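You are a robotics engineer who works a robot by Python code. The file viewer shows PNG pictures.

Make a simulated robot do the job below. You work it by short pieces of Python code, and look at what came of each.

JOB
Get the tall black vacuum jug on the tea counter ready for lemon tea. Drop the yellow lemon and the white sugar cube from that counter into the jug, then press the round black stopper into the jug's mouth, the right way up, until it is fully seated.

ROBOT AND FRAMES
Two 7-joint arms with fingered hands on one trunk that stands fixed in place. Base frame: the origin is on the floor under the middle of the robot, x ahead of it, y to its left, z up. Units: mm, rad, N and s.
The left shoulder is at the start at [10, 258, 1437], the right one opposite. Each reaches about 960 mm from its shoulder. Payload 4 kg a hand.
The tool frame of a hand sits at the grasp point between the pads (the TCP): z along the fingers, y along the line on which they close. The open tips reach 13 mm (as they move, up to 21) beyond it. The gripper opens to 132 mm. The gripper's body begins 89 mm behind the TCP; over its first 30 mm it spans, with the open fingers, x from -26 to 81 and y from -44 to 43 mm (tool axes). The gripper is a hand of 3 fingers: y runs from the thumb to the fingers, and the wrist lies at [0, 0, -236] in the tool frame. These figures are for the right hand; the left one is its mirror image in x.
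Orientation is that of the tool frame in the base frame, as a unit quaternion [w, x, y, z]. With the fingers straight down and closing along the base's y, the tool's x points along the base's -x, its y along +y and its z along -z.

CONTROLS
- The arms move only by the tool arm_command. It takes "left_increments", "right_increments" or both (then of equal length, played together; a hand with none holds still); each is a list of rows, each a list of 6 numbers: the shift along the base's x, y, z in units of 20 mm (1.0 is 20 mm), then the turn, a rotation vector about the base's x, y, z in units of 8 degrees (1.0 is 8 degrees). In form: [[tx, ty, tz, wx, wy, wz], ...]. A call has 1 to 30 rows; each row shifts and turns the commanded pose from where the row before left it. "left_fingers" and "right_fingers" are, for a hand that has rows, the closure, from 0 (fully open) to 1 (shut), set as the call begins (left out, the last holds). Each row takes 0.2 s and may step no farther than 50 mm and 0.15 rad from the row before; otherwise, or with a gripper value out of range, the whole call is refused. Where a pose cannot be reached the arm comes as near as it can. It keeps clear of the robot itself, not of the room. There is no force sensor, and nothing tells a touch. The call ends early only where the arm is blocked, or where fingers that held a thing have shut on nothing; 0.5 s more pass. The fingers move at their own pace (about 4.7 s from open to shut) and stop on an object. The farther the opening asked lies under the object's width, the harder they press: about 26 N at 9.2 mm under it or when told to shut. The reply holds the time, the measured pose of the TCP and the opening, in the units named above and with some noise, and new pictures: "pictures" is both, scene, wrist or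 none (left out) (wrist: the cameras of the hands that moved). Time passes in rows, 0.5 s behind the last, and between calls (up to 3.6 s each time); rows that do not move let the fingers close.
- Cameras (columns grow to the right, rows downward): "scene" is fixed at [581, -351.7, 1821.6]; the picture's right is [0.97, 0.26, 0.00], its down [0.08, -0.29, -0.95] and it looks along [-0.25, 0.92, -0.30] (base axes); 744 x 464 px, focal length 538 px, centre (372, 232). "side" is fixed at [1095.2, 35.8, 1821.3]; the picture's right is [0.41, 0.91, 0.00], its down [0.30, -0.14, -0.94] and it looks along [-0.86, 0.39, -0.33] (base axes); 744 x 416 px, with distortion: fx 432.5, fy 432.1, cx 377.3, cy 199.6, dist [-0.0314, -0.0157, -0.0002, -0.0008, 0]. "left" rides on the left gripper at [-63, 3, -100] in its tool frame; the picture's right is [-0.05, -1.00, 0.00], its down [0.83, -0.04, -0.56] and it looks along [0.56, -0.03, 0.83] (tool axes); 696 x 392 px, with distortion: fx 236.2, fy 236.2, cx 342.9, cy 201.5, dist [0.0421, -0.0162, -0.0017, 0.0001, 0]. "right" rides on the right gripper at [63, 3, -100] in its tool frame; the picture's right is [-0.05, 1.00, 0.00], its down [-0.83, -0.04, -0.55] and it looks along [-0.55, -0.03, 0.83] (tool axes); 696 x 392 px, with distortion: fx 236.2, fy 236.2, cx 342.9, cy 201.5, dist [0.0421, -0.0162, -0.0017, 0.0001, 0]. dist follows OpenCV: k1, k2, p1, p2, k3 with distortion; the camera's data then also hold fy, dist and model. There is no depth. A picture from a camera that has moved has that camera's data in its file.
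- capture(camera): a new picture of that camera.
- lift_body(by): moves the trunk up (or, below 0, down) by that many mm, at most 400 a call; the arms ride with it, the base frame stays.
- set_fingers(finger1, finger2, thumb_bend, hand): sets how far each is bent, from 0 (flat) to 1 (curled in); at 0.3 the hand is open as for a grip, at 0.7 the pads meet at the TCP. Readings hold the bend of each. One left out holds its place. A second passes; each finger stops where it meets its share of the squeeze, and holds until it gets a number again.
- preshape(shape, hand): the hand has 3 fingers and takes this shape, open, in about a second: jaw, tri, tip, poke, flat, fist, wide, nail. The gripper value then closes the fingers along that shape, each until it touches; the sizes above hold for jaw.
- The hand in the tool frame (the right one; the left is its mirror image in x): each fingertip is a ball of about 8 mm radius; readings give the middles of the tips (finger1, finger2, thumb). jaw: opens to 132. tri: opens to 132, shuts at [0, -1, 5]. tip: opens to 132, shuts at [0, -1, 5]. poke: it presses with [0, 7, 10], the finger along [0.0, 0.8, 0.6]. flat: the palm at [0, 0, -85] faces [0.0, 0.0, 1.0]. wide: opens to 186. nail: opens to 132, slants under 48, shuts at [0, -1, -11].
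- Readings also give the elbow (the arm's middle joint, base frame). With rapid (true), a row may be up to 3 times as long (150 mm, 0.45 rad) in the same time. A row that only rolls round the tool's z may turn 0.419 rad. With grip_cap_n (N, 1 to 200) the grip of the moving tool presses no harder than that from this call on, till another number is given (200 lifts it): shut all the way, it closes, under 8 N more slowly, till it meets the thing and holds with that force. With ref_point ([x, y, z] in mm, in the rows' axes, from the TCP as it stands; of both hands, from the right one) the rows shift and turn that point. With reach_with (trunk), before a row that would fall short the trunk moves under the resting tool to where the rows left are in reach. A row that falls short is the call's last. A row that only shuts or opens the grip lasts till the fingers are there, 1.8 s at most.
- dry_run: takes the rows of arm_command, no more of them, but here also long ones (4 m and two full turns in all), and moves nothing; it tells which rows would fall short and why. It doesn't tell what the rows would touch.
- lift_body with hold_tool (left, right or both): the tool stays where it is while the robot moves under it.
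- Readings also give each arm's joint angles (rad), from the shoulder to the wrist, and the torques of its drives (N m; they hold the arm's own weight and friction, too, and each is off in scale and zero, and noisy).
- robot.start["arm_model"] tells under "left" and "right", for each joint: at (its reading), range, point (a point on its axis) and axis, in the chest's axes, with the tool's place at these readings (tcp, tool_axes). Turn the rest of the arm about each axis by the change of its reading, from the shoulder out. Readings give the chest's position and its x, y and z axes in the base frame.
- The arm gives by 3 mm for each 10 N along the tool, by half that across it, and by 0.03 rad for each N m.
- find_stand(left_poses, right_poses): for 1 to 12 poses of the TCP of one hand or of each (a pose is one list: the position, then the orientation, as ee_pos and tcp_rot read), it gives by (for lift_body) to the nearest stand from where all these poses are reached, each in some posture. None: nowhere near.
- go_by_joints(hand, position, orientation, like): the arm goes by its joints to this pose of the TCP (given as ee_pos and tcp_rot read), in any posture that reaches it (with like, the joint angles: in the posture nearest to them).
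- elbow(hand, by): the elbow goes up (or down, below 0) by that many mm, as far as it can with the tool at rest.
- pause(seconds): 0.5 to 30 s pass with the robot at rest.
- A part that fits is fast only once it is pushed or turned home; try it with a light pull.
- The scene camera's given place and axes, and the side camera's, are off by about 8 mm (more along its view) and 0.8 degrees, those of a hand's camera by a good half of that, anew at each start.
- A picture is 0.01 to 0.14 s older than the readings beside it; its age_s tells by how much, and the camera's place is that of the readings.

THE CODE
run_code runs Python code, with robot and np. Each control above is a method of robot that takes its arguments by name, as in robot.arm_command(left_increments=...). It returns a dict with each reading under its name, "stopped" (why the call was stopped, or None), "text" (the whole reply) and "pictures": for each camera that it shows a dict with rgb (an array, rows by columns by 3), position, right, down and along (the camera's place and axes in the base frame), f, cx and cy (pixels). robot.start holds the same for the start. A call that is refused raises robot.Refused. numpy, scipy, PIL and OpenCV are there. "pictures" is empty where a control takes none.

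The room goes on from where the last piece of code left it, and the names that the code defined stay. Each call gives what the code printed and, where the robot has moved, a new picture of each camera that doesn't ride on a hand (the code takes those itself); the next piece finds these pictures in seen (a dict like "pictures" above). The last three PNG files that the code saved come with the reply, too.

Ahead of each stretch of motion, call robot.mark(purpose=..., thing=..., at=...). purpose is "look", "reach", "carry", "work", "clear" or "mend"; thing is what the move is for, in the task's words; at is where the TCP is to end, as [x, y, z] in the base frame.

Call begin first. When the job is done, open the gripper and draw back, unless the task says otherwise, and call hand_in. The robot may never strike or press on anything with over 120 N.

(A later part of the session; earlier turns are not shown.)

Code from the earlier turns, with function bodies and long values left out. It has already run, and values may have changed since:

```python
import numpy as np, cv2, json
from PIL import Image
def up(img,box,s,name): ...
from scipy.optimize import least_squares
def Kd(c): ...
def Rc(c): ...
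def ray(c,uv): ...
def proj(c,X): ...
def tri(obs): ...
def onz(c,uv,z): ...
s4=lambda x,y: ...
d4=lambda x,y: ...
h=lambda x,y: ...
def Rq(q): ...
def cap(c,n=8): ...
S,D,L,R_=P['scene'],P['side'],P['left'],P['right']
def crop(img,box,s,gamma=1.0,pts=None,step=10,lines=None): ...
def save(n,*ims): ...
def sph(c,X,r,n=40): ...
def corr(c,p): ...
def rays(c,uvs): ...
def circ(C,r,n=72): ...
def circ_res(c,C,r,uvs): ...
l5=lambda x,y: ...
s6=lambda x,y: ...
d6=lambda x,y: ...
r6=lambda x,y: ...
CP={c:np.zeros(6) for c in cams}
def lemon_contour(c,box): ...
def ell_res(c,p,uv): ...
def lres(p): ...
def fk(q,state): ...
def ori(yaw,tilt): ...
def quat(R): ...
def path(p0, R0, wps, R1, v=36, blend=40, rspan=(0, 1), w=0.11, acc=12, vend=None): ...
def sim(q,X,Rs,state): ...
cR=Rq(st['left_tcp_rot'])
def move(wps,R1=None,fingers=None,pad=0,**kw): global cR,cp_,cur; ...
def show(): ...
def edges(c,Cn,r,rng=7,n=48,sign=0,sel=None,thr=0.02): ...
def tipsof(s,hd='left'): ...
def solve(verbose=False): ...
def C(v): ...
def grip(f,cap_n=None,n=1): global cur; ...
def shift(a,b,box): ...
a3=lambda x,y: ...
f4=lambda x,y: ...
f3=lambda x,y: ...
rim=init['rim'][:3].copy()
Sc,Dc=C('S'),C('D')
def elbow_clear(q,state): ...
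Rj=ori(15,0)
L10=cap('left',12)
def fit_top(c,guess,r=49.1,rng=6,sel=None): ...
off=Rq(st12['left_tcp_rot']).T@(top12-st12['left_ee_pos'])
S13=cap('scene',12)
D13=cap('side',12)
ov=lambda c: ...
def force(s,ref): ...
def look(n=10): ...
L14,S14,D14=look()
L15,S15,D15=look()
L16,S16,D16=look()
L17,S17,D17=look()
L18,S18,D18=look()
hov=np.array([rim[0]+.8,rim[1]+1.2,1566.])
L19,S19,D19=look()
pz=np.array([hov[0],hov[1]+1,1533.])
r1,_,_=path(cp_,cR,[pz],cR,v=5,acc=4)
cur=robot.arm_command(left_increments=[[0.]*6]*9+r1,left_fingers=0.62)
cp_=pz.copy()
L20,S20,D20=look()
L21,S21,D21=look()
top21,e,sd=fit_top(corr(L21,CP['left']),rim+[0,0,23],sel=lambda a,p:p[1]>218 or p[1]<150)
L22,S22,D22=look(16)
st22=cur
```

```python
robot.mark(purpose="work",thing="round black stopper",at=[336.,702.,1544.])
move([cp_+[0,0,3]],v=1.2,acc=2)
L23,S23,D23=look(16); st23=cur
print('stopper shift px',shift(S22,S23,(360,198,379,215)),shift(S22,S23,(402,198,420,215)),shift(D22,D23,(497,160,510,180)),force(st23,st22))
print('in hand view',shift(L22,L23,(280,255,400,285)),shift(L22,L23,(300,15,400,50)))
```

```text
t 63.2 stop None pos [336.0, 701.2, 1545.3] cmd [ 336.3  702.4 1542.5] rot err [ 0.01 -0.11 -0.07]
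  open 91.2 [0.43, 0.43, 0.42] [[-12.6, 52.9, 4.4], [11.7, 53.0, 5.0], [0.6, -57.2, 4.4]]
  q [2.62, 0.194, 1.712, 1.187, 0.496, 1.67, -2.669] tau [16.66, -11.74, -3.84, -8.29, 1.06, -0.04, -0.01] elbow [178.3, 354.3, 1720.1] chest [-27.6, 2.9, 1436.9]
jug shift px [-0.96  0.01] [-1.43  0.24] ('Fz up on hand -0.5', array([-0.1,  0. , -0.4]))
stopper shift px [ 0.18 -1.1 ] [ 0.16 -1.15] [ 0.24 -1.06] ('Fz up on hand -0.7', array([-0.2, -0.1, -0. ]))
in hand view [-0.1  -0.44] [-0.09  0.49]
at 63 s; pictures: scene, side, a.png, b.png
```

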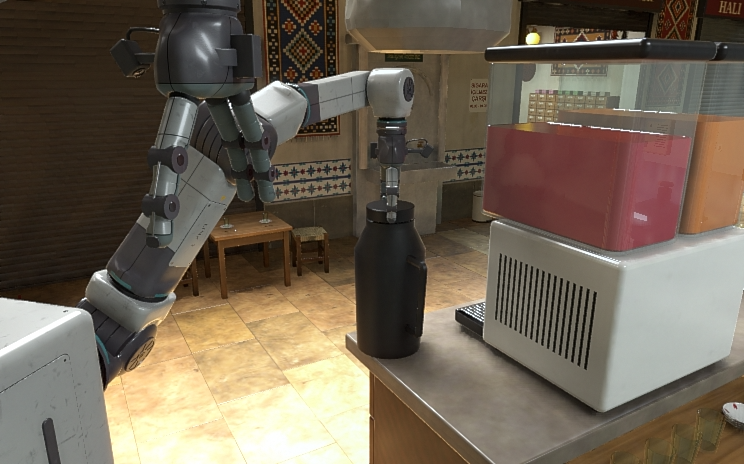

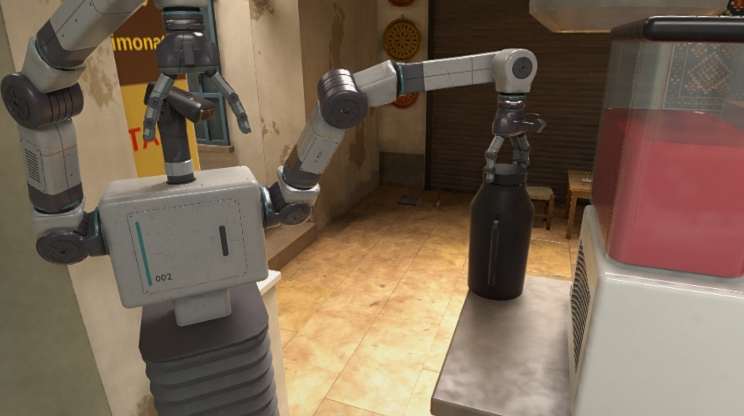

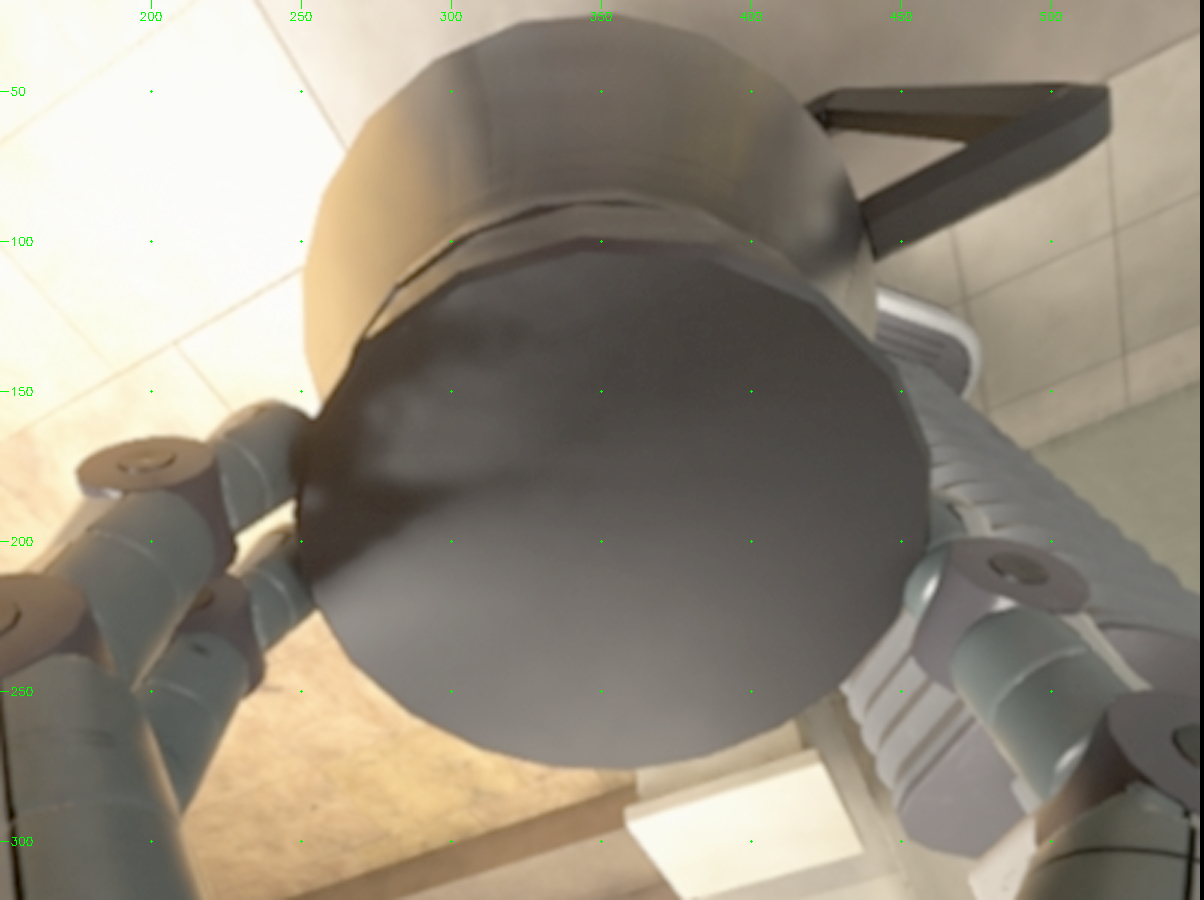

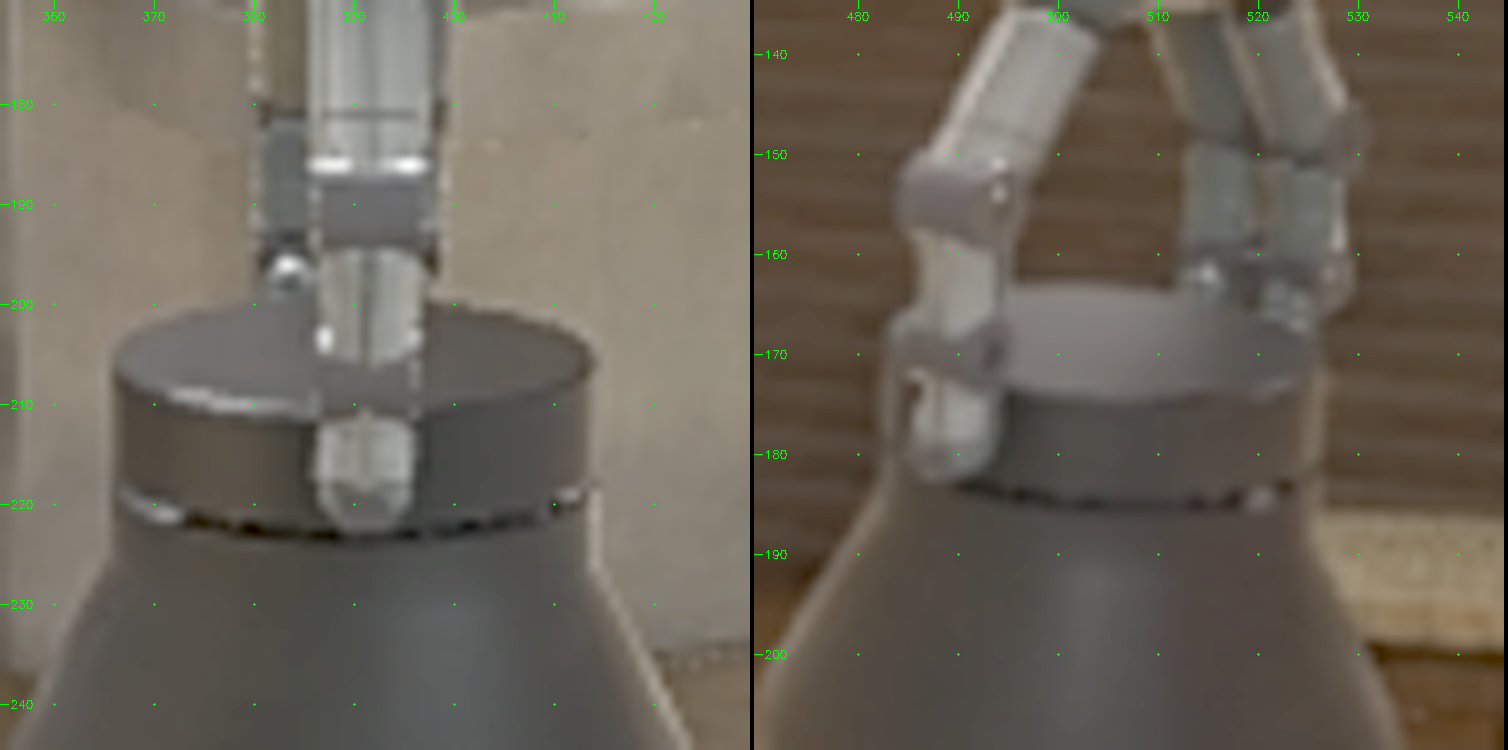

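```python
def relfit(Lp,ztop,r):
    c=corr(Lp,CP['left']); g0=np.array([336.,702.5,1466.])
    for it in range(2):
        e=edges(c,g0,71.,rng=6 if it==0 else 3,sign=1,n=180,sel=lambda a,p:p[1]<130 and (p[0]<400))
        if it==0: pass
        s=least_squares(lambda p:circ_res(c,g0+np.r_[p[:2],0],71.+p[2],e),np.zeros(3)+.1,loss='cauchy',f_scale=.7); g0=g0+np.r_[s.x[:2],0]
    rj=71+s.x[2]
    t0=np.array([g0[0],g0[1],ztop])
    for it in range(2):
        e2=edges(c,t0,r,rng=5 if it==0 else 2.5,sign=1,n=180,sel=lambda a,p:(150<a<240) or (58<a<85) or (300<a<325),thr=.015)
        s2=least_squares(lambda p:circ_res(c,t0+p,r,e2),np.zeros(3)+.1,loss='cauchy',f_scale=.7); t0=t0+s2.x
    return g0,rj,t0,e,e2
for nm,Lp,z,r in [('rim10',L10,1524.2,49.6),('14 grip4N',L14,1547.5,49.1),('15 22N',L15,1547.5,49.1),('16 30N',L16,1547.5,49.1),('17 pulled',L17,1550,49.1),('18 grip6N',L18,1547.5,49.1),('19 free',L19,1547.5,49.1),('20 58N',L20,1547.5,49.1),('21 free',L21,1547.5,49.1),('22 grip',L22,1547.5,49.1),('23 pulled',L23,1550,49.1)]:
    g0,rj,t0,e,e2=relfit(Lp,z,r); d=Rj.T@(t0-g0)
    print(nm,g0.round(1),round(rj,2),t0.round(1),'rel tool xy',d[:2].round(2))
ims=[S14,S15,S16,S17,S18,S19,S20,S21,S22,S23]
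row=lambda l:np.hstack([crop(i['rgb'],(362,198,420,228),5,.5,step=0) for i in l])
ims2=[D14,D15,D16,D17,D18,D19,D20,D21,D22,D23]
row2=lambda l:np.hstack([crop(i['rgb'],(476,160,534,190),5,.5,step=0) for i in l])
Image.fromarray(np.vstack([row(ims[:5]),row2(ims2[:5]),row(ims[5:]),row2(ims2[5:])])).save('a.png')
Ls=[L14,L15,L16,L17,L18,L19,L20,L21,L22,L23]
cs=[crop(i['rgb'],(262,68,442,138),4,.6,step=0) for i in Ls]
Image.fromarray(np.hstack([np.vstack(cs[:5]),np.vstack(cs[5:])])).save('b.png')
def vedge(p,u0,u1,v0,v1):
    g_=p['rgb'][v0:v1,u0:u1].astype(float).mean(2); a=g_[:2].mean(0); b=g_[-2:].mean(0)
    return float((v0-.5+((g_-b)/(a-b)).sum(0)).mean())
def hedge(p,u0,u1,v0,v1):
    g_=p['rgb'][v0:v1,u0:u1].astype(float).mean(2).T; a=g_[:2].mean(0); b=g_[-2:].mean(0)
    return float((u0-.5+((g_-b)/(a-b)).sum(0)).mean())
for k,p in enumerate(ims):
    print(14+k,'top v %.2f %.2f'%(vedge(p,372,378,197,208),vedge(p,402,409,197,208)),'cap u %.2f'%((hedge(p,361,372,209,217)+hedge(p,409,420,209,217))/2),'neck u %.2f'%((hedge(p,360,371,223,227)+hedge(p,409,420,223,227))/2))
```

```text
rim10 [ 345.2  721.2 1466. ] 48.36 [ 342.4  719.1 1525.6] rel tool xy [ 3.26 -1.34]
14 grip4N [ 348.1  724.  1466. ] 21.33 [ 338.5  706.9 1548.5] rel tool xy [ 13.68 -14.01]
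15 22N [ 337.1  704.7 1466. ] 71.48 [ 335.   703.1 1547.5] rel tool xy [ 2.43 -1.01]
Traceback (most recent call last):
  File "code38", line 15, in <module>
    g0,rj,t0,e,e2=relfit(Lp,z,r); d=Rj.T@(t0-g0)
                  ~~~~~~^^^^^^^^
  File "code38", line 12, in relfit
    s2=least_squares(lambda p:circ_res(c,t0+p,r,e2),np.zeros(3)+.1,loss='cauchy',f_scale=.7); t0=t0+s2.x
  File "code38", line 12, in <lambda>
    s2=least_squares(lambda p:circ_res(c,t0+p,r,e2),np.zeros(3)+.1,loss='cauchy',f_scale=.7); t0=t0+s2.x
                              ~~~~~~~~^^^^^^^^^^^^^
  File "code6", line 14, in circ_res
    i=np.argmin(((uvs[:,None]-pp[None])**2).sum(2),1)
                  ~~~~~~~~~~~^~~~~~~~~
ValueError: operands could not be broadcast together with shapes (0,1) (1,360,2)
at 63 s; pictures: none, as the robot has not moved
```

```python
ims=[S14,S15,S16,S17,S18,S19,S20,S21,S22,S23]
row=lambda l:np.hstack([crop(i['rgb'],(362,198,420,228),5,.5,step=0) for i in l])
ims2=[D14,D15,D16,D17,D18,D19,D20,D21,D22,D23]
row2=lambda l:np.hstack([crop(i['rgb'],(476,160,534,190),5,.5,step=0) for i in l])
Image.fromarray(np.vstack([row(ims[:5]),row2(ims2[:5]),row(ims[5:]),row2(ims2[5:])])).save('a.png')
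Ls=[L14,L15,L16,L17,L18,L19,L20,L21,L22,L23]
cs=[crop(i['rgb'],(262,68,442,128),4,.6,step=0) for i in Ls]
Image.fromarray(np.hstack([np.vstack(cs[:5]),np.vstack(cs[5:])])).save('b.png')
def vedge(p,u0,u1,v0,v1):
    g_=p['rgb'][v0:v1,u0:u1].astype(float).mean(2); a=g_[:2].mean(0); b=g_[-2:].mean(0)
    return float((v0-.5+((g_-b)/(a-b)).sum(0)).mean())
def hedge(p,u0,u1,v0,v1):
    g_=p['rgb'][v0:v1,u0:u1].astype(float).mean(2).T; a=g_[:2].mean(0); b=g_[-2:].mean(0)
    return float((u0-.5+((g_-b)/(a-b)).sum(0)).mean())
def meas(p):
    return 'top v %.2f %.2f'%(vedge(p,372,378,197,208),vedge(p,402,409,197,208)),'cap u %.2f'%((hedge(p,361,372,210,217)+hedge(p,409,420,210,217))/2),'neck u %.2f'%((hedge(p,360,371,223,227)+hedge(p,409,420,223,227))/2),'shoulder u %.2f'%((hedge(p,354,371,231,240)+hedge(p,411,428,231,240))/2),'foot v %.2f'%vedge(p,385,400,351,363)
for k,p in enumerate(ims): print(14+k,*meas(p))
```

```text
14 top v 201.72 201.52 cap u 390.76 neck u 390.19 shoulder u 339.14 foot v 358.55
15 top v 201.73 201.69 cap u 390.47 neck u 390.21 shoulder u 358.25 foot v 358.53
16 top v 201.77 201.70 cap u 390.57 neck u 390.17 shoulder u 383.64 foot v 358.54
17 top v 200.31 200.68 cap u 390.71 neck u 390.22 shoulder u 354.38 foot v 358.53
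18 top v 201.59 201.43 cap u 390.67 neck u 390.25 shoulder u 367.81 foot v 358.55
19 top v 201.49 201.34 cap u 390.36 neck u 390.21 shoulder u 417.42 foot v 358.54
20 top v 201.72 201.90 cap u 389.65 neck u 389.58 shoulder u 434.38 foot v 358.99
21 top v 201.78 202.14 cap u 389.02 neck u 388.94 shoulder u 414.10 foot v 359.44
code39:15: RuntimeWarning: divide by zero encountered in divide
  return float((u0-.5+((g_-b)/(a-b)).sum(0)).mean())
code39:15: RuntimeWarning: invalid value encountered in divide
  return float((u0-.5+((g_-b)/(a-b)).sum(0)).mean())
numpy/_core/_methods.py:51: RuntimeWarning: invalid value encountered in reduce
  return umr_sum(a, axis, dtype, out, keepdims, initial, where)
22 top v 201.85 202.29 cap u 389.27 neck u 388.98 shoulder u nan foot v 359.46
23 top v 200.82 200.91 cap u 389.59 neck u 388.91 shoulder u 368.41 foot v 359.46
at 63 s; pictures: a.png, b.png
```

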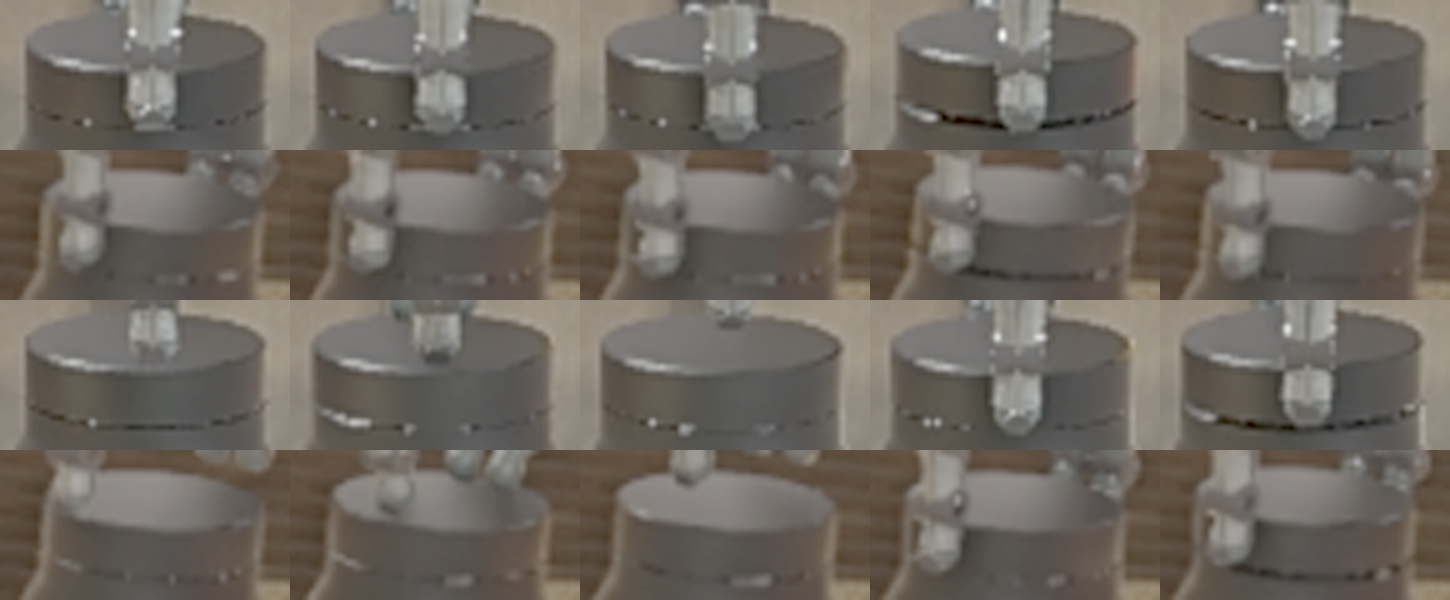

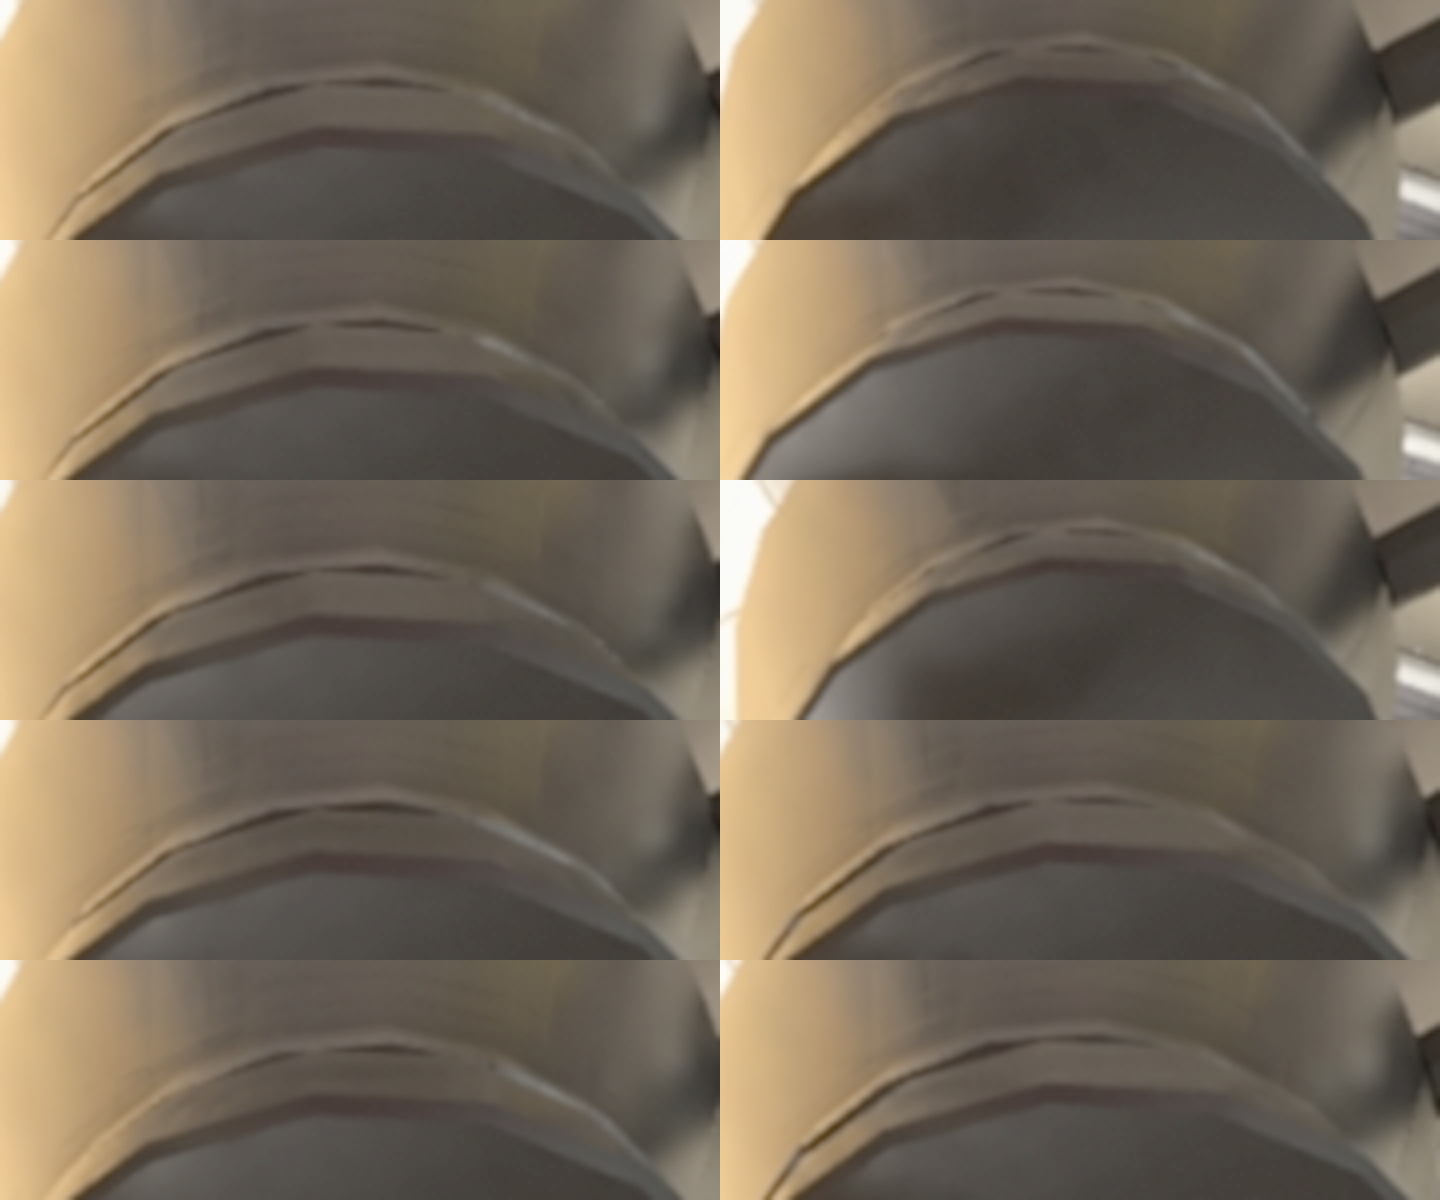

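```python
robot.mark(purpose="mend",thing="round black stopper",at=[336.,702.,1541.])
up_=cp_+[0,0,62]
r1,_,_=path(cp_,cR,[up_],cR,v=20,acc=10)
cur=robot.arm_command(left_increments=[[0.]*6]*2+r1,left_fingers=1.0,grip_cap_n=200); cp_=up_.copy(); show()
L24=cap('left'); S24=cap('scene',16); D24=cap('side',16); st24=cur
c24=corr(L24,CP['left'])
sh1=shift(S,S24,(350,212,432,362))-[-.08,-.08]; sh2=shift(D,D24,(465,176,540,302))-[-.04,0]
s=least_squares(lambda d:np.r_[(proj(Sc,rim+[d[0],d[1],0])-proj(Sc,rim))[0,0]-sh1[0],(proj(Dc,rim+[d[0],d[1],0])-proj(Dc,rim))[0,0]-sh2[0]],[1.,1.]); rim2=rim+[*s.x,0]; print('rim now',rim2,sh1,sh2)
g0=np.array(cur['left_ee_pos'])+Rq(cur['left_tcp_rot'])@off
top24,e,sd=fit_top(c24,g0,sel=lambda a,p:p[1]>232 or 128<p[1]<150 or (p[0]>400 and 128<p[1]<180)); print('top',top24,sd)
save('a.png',crop(L24['rgb'],(150,20,550,320),3,.6,np.vstack([proj(c24,circ(top24,49.1,48)),proj(c24,circ(rim2,49.6,48))]),step=50))
ov=lambda c:np.vstack([proj(c,circ(top24,49.1,36)),proj(c,circ(rim2,49.6,36))])
save('b.png',crop(S24['rgb'],(355,155,430,235),10,.55,ov(Sc)),crop(D24['rgb'],(470,120,545,200),10,.55,ov(Dc)))
```

```text
t 65.7 stop None pos [336.3, 702.1, 1607.4] cmd [ 336.3  702.4 1604.5] rot err [ 0.01 -0.11 -0.07]
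  open 87.0 [0.44, 0.44, 0.43] [[-11.5, 52.2, 4.8], [12.0, 51.5, 4.5], [1.0, -55.9, 4.0]]
  q [2.634, 0.271, 1.658, 0.93, 0.508, 1.855, -2.628] tau [16.33, -12.5, -3.5, -7.75, 0.99, -0.04, -0.06] elbow [166.5, 380.4, 1714.8] chest [-27.6, 3.0, 1436.9]
rim now [ 335.43202068  700.31246219 1524.17826751] [-0.87999998  0.41000001] [-1.40000006  0.23999999]
top [ 336.2708787   699.42758516 1613.40424372] 1.3292933602243138
at 66 s; pictures: scene, side, a.png, b.png
```

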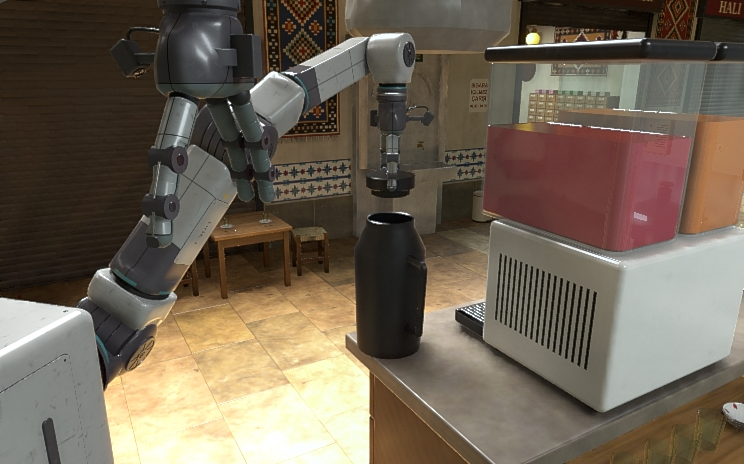

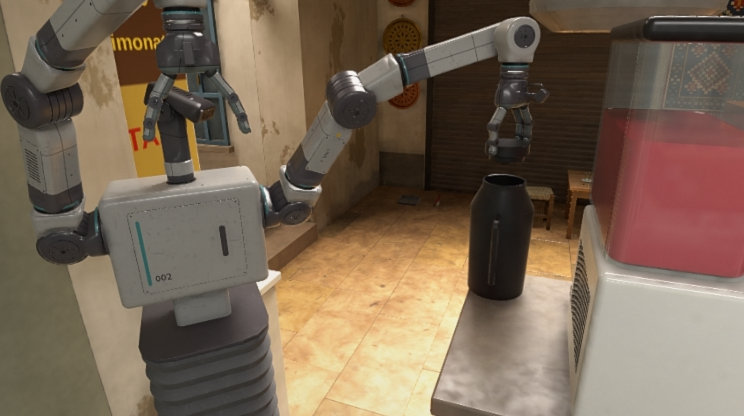

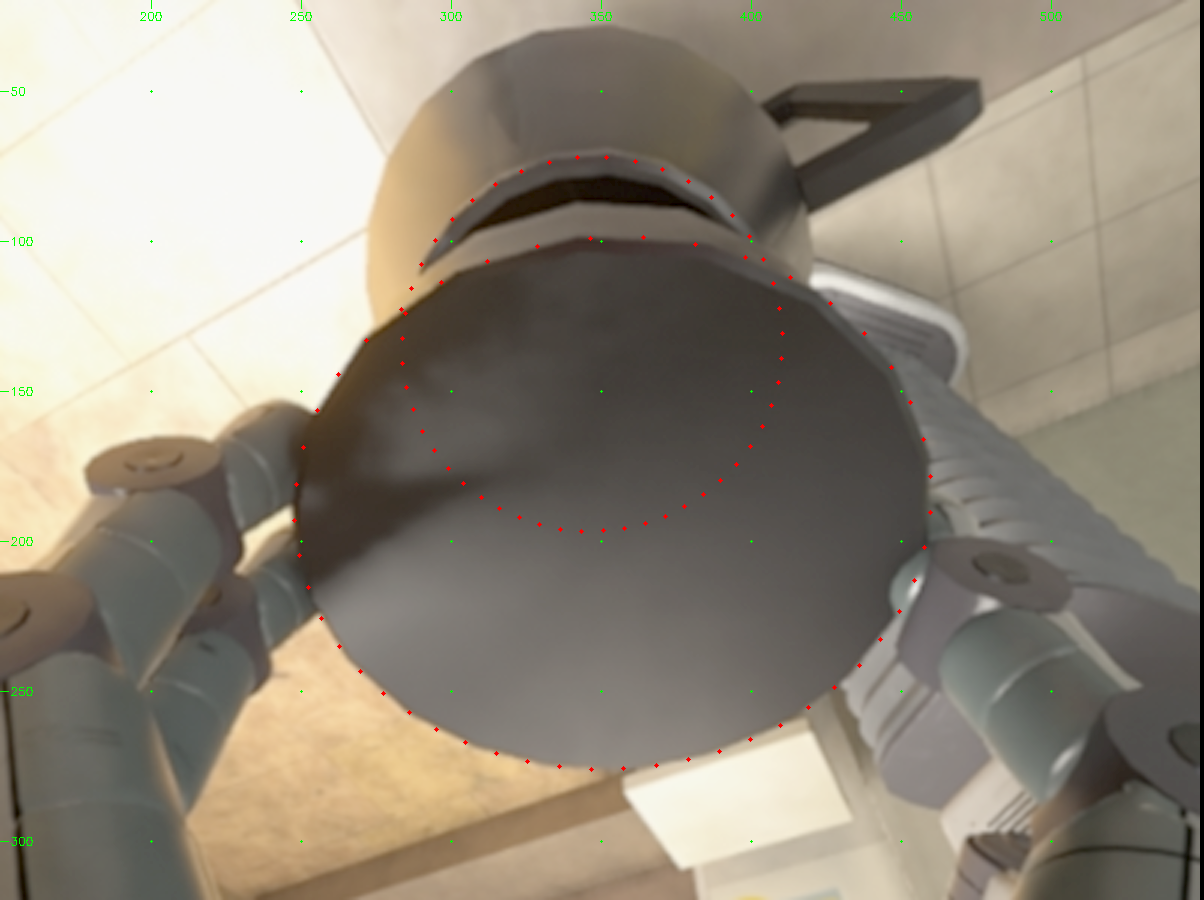

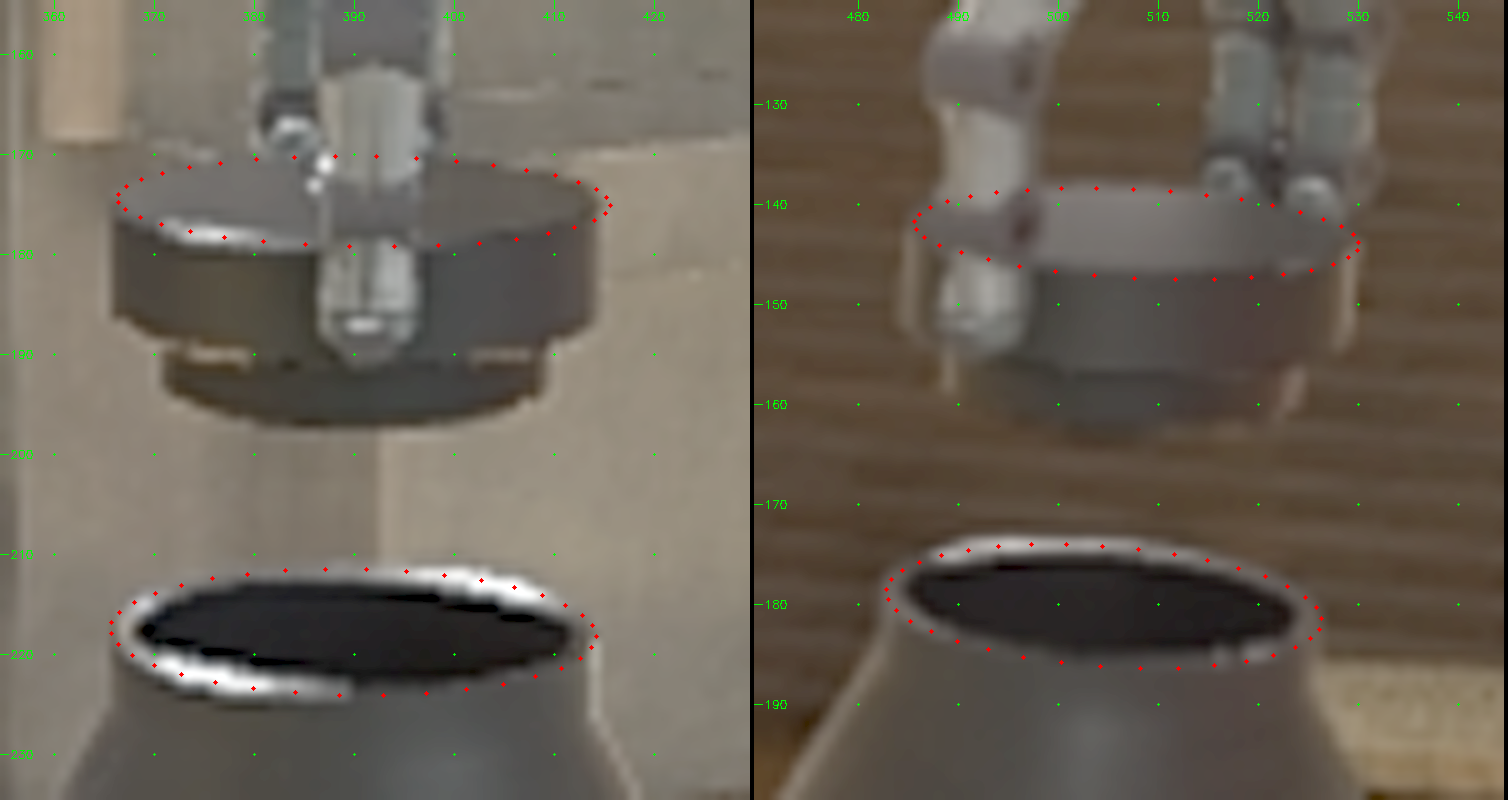

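```python
Sx=cap('scene',40); Dx=cap('side',40); Rx=cap('right',10)
save('a.png',crop(Sx['rgb'],(360,165,420,203),12,.5,step=0),crop(S13['rgb'],(360,185,420,223),12,.5,step=0))
save('b.png',crop(np.clip(Dx['rgb']*2.5,0,255).astype(np.uint8),(478,130,538,168),12,.9,step=0),crop(np.clip(D13['rgb']*2.5,0,255).astype(np.uint8),(478,148,538,186),12,.9,step=0))
print(Sx['rgb'][186:194,368:384,0]); print(Sx['rgb'][186:194,398:414,0]); print(Sx['rgb'][190,376],Sx['rgb'][190,405],Sx['rgb'][200,405])
```

```text
[[ 27  28  29  29  30  32  33  34  35  36  35  34  33  31  30  28]
 [ 46  29  26  28  30  32  33  34  35  36  35  35  34  32  30  29]
 [ 97  64  41  35  34  32  35  33  34  36  35  35  33  32  30  29]
 [ 96 102 102  80  65  49  60  46  44  42  42  38  33  32  31  29]
 [ 92  94  97  56  42  49  80  95  94  81  86  70  39  33  32  26]
 [ 91  92  98  52  30  26  33  38  38  33  37  49  29  26  25  14]
 [ 92  94  98  47  29  26  25  25  25  25  24  26  24  23  22  21]
 [ 92  92  96  52  28  23  25  26  26  27  26  26  25  24  23  23]]
[[ 27  28  29  30  30  30  31  30  30  30  30  31  32  35  36  40]
 [ 27  29  29  30  31  31  31  30  30  30  30  30  30  32  35  48]
 [ 28  29  29  30  31  31  31  30  30  30  30  28  36  39  62  91]
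 [ 28  29  30  31  34  34  34  35  34  34  31  36  87  95 116 107]
 [ 29  30  31  33  49  56  56  64  61  63  41  62 114 107 105 102]
 [ 19  24  24  25  35  28  27  30  31  34  34  61 103 104 101 101]
 [ 22  22  22  21  23  24  25  25  28  30  35  63 102 102  99 101]
 [ 22  23  23  23  24  24  25  26  28  28  33  66 104 102 101 101]]
[94 82 66] [64 56 48] [99 89 73]
at 66 s; pictures: a.png, b.png
```

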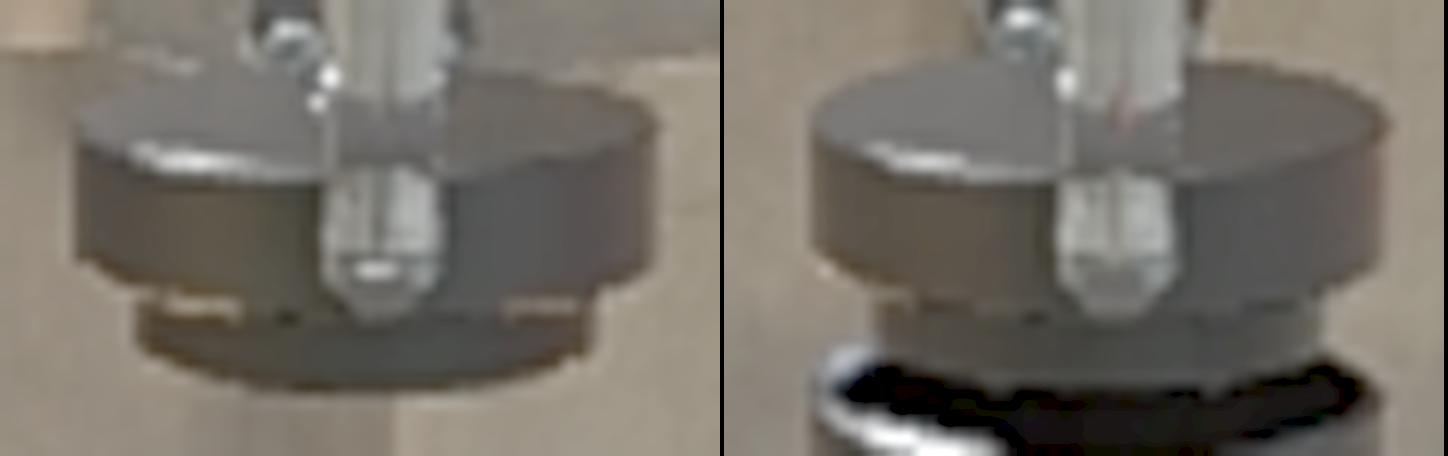

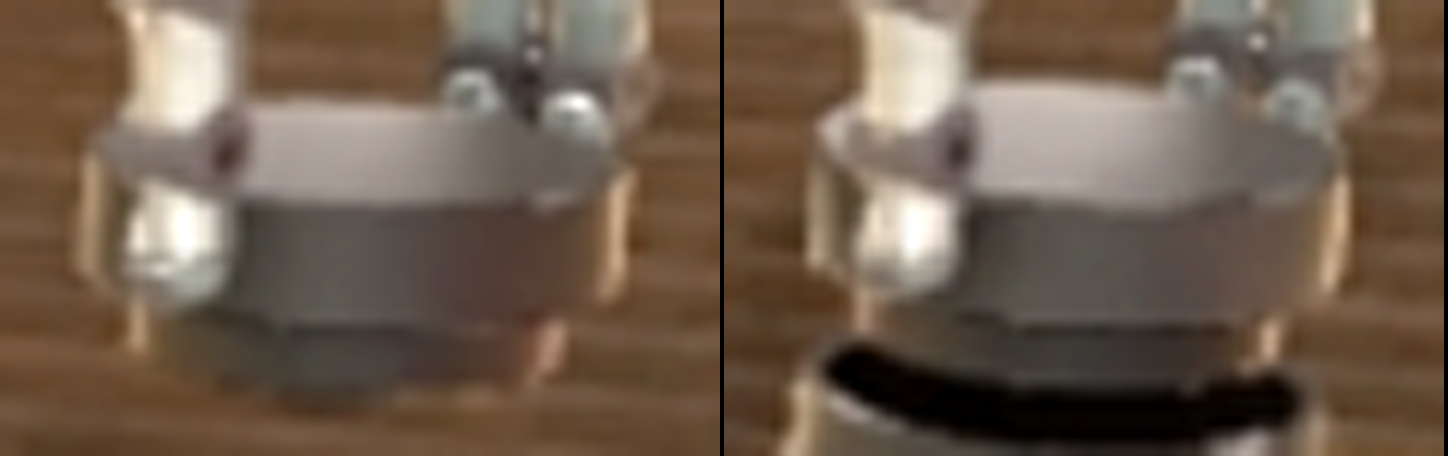

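```python
robot.mark(purpose="work",thing="round black stopper",at=[335.,703.,1541.])
mid=np.array([335.3,703.7,1561.])
d=mid-cp_; fr=[.15,.33,.32,.2]
rows=[list(map(float,np.r_[d*f/20,0,0,0])) for f in fr]+[[0,0,-z/20,0,0,0] for z in (5,4,4,3)]
cur=robot.arm_command(left_increments=rows); cp_=mid+[0,0,-16]; show()
L25,S25,D25=look(16); st25=cur; print(meas(S25), force(st25,st23))
```

```text
t 67.7 stop None pos [333.8, 703.4, 1546.9] cmd [ 335.3  703.7 1545. ] rot err [ 0.01 -0.11 -0.07]
  open 87.0 [0.44, 0.44, 0.43] [[-11.5, 52.2, 4.8], [12.0, 51.5, 4.5], [1.0, -55.9, 4.0]]
  q [2.616, 0.201, 1.702, 1.173, 0.501, 1.681, -2.674] tau [15.87, -11.87, -3.95, -8.38, 1.08, -0.07, -0.05] elbow [176.3, 356.7, 1721.8] chest [-27.5, 2.9, 1436.9]
jug shift px [-0.96  0.01] [-1.45  0.21] ('Fz up on hand -0.1', array([-0.1, -0.1, -0.4]))
('top v 216.42 199.02', 'cap u 389.44', 'neck u 388.91', 'shoulder u 363.49', 'foot v 359.45') ('Fz up on hand 0.4', array([-0.1, -0.1, -0.1]))
at 68 s; pictures: scene, side, a.png, b.png
```

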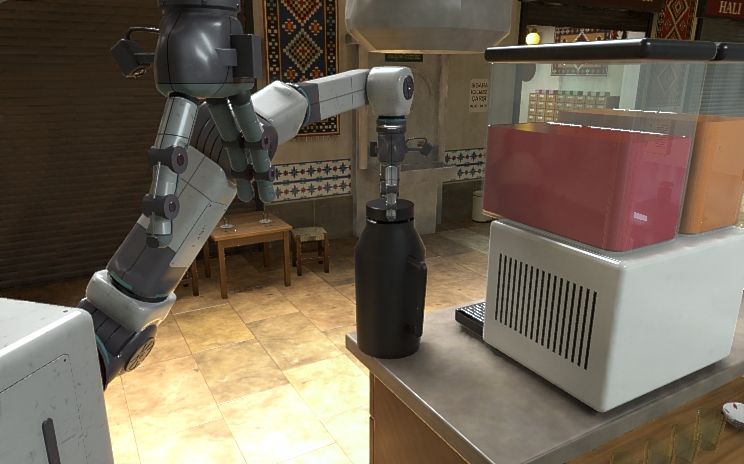

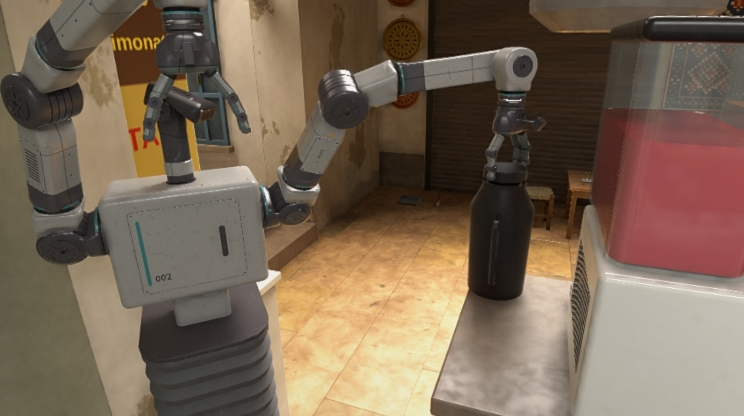

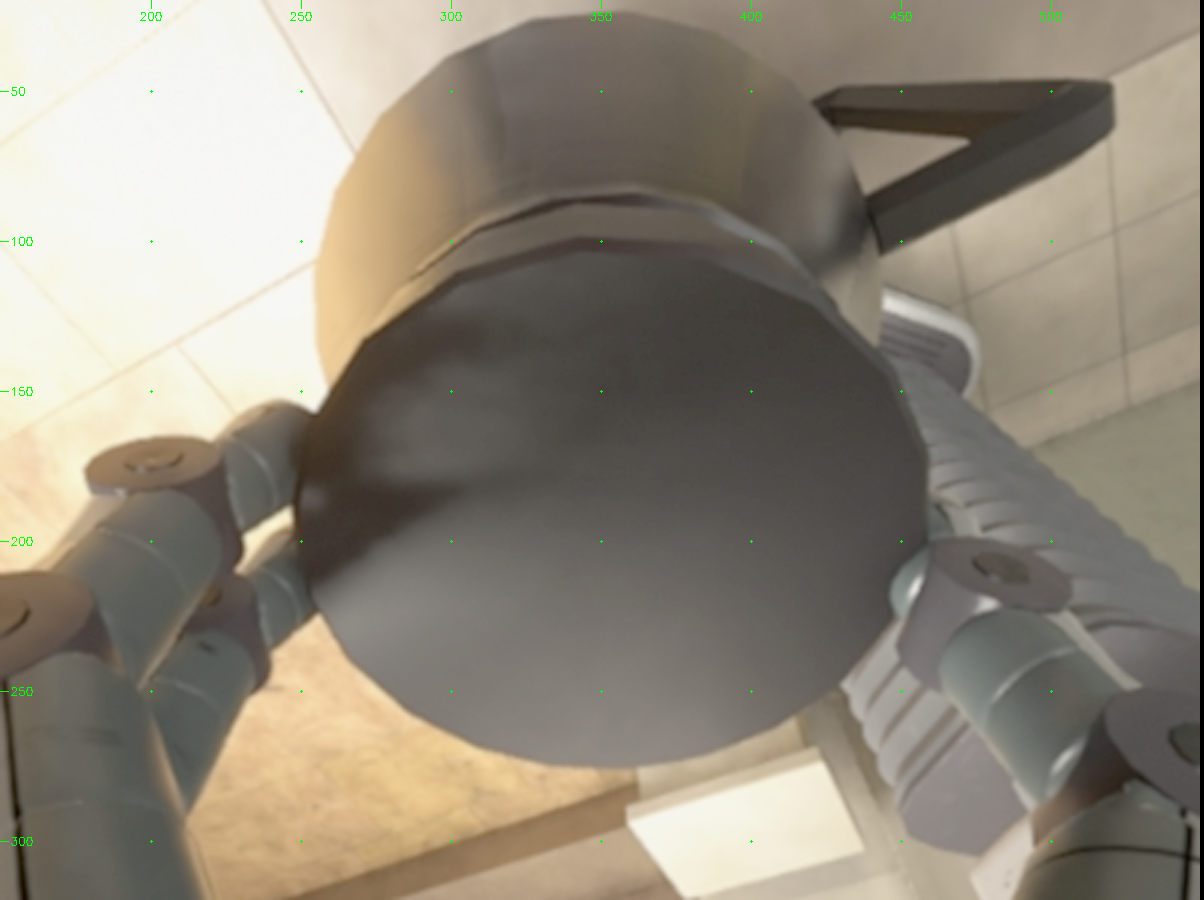

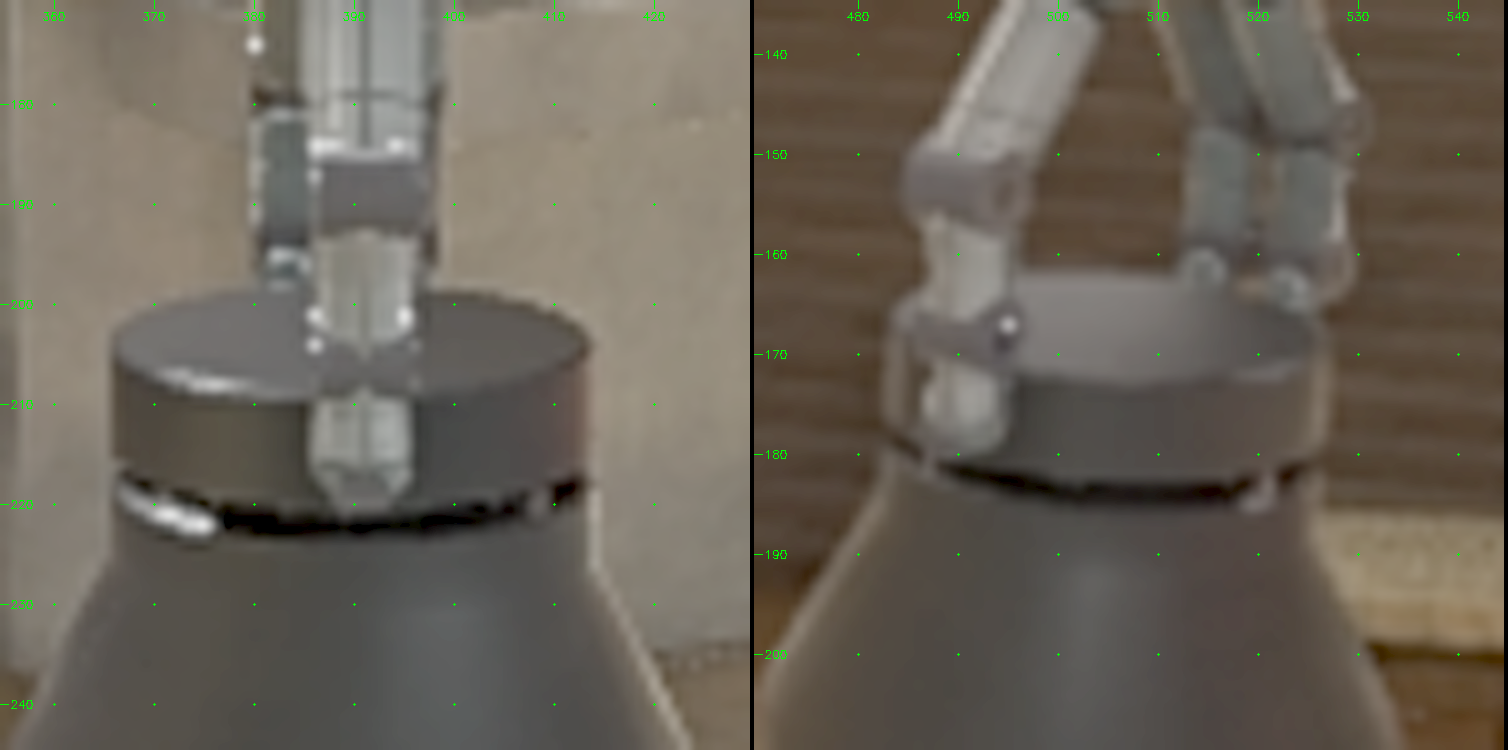

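```python
R6=lambda x,y,z:[x/20,y/20,z/20,0,0,0]
rows=[R6(-.15,0,-3)]*2+[R6(.4,.5,-3)]*4+[R6(0,0,0)]*3+[R6(-.8,-1,5.4)]*2
cur=robot.arm_command(left_increments=rows); cp_=cp_+20*np.sum(rows,0)[:3]; show(); print(force(cur,st25))
hov=np.array([rim2[0]+1.0,rim2[1]+1.5,1571.])
robot.mark(purpose="reach",thing="round black stopper",at=list(map(float,hov)))
r1,_,_=path(cp_,cR,[hov],cR,v=14,acc=10)
cur=robot.arm_command(left_increments=[[0.]*6]*4+r1,left_fingers=0.2); cp_=hov.copy(); show()
L26,S26,D26=look(16); st26=cur; print(meas(S26))
```

```text
t 70.2 stop None pos [334.4, 704.2, 1539.7] cmd [ 335.   703.7 1537.8] rot err [ 0.23  0.03 -0.18]
  open 84.9 [0.44, 0.44, 0.44] [[-11.5, 52.2, 4.8], [12.0, 51.5, 4.5], [1.0, -55.9, 4.0]]
  q [2.611, 0.195, 1.705, 1.192, 0.503, 1.662, -2.679] tau [15.01, -9.65, -3.81, -6.71, 0.67, -0.2, -0.08] elbow [179.1, 356.3, 1716.3] chest [-28.1, 2.9, 1436.6]
('Fz up on hand 4.5', array([ 0.7, -0.7,  4.3]))
t 73.5 stop None pos [336.5, 700.9, 1572.4] cmd [ 336.4  701.8 1571. ] rot err [ 0.01 -0.11 -0.07]
  open 104.1 [0.38, 0.38, 0.38] [[-11.9, 59.5, 4.2], [12.7, 60.0, 5.2], [-0.8, -62.2, 4.0]]
  q [2.621, 0.218, 1.681, 1.086, 0.504, 1.751, -2.658] tau [16.03, -10.66, -4.0, -8.11, 0.94, 0.05, -0.07] elbow [174.6, 360.1, 1715.5] chest [-28.3, 3.4, 1436.7]
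jug shift px [-0.95  0.02] [-1.41  0.19] ('Fz up on hand 1.3', array([0.5, 0.2, 0.5]))
('top v 201.82 202.11', 'cap u 387.99', 'neck u 389.09', 'shoulder u 376.88', 'foot v 359.40')
at 74 s; pictures: scene, side, a.png, b.png
```

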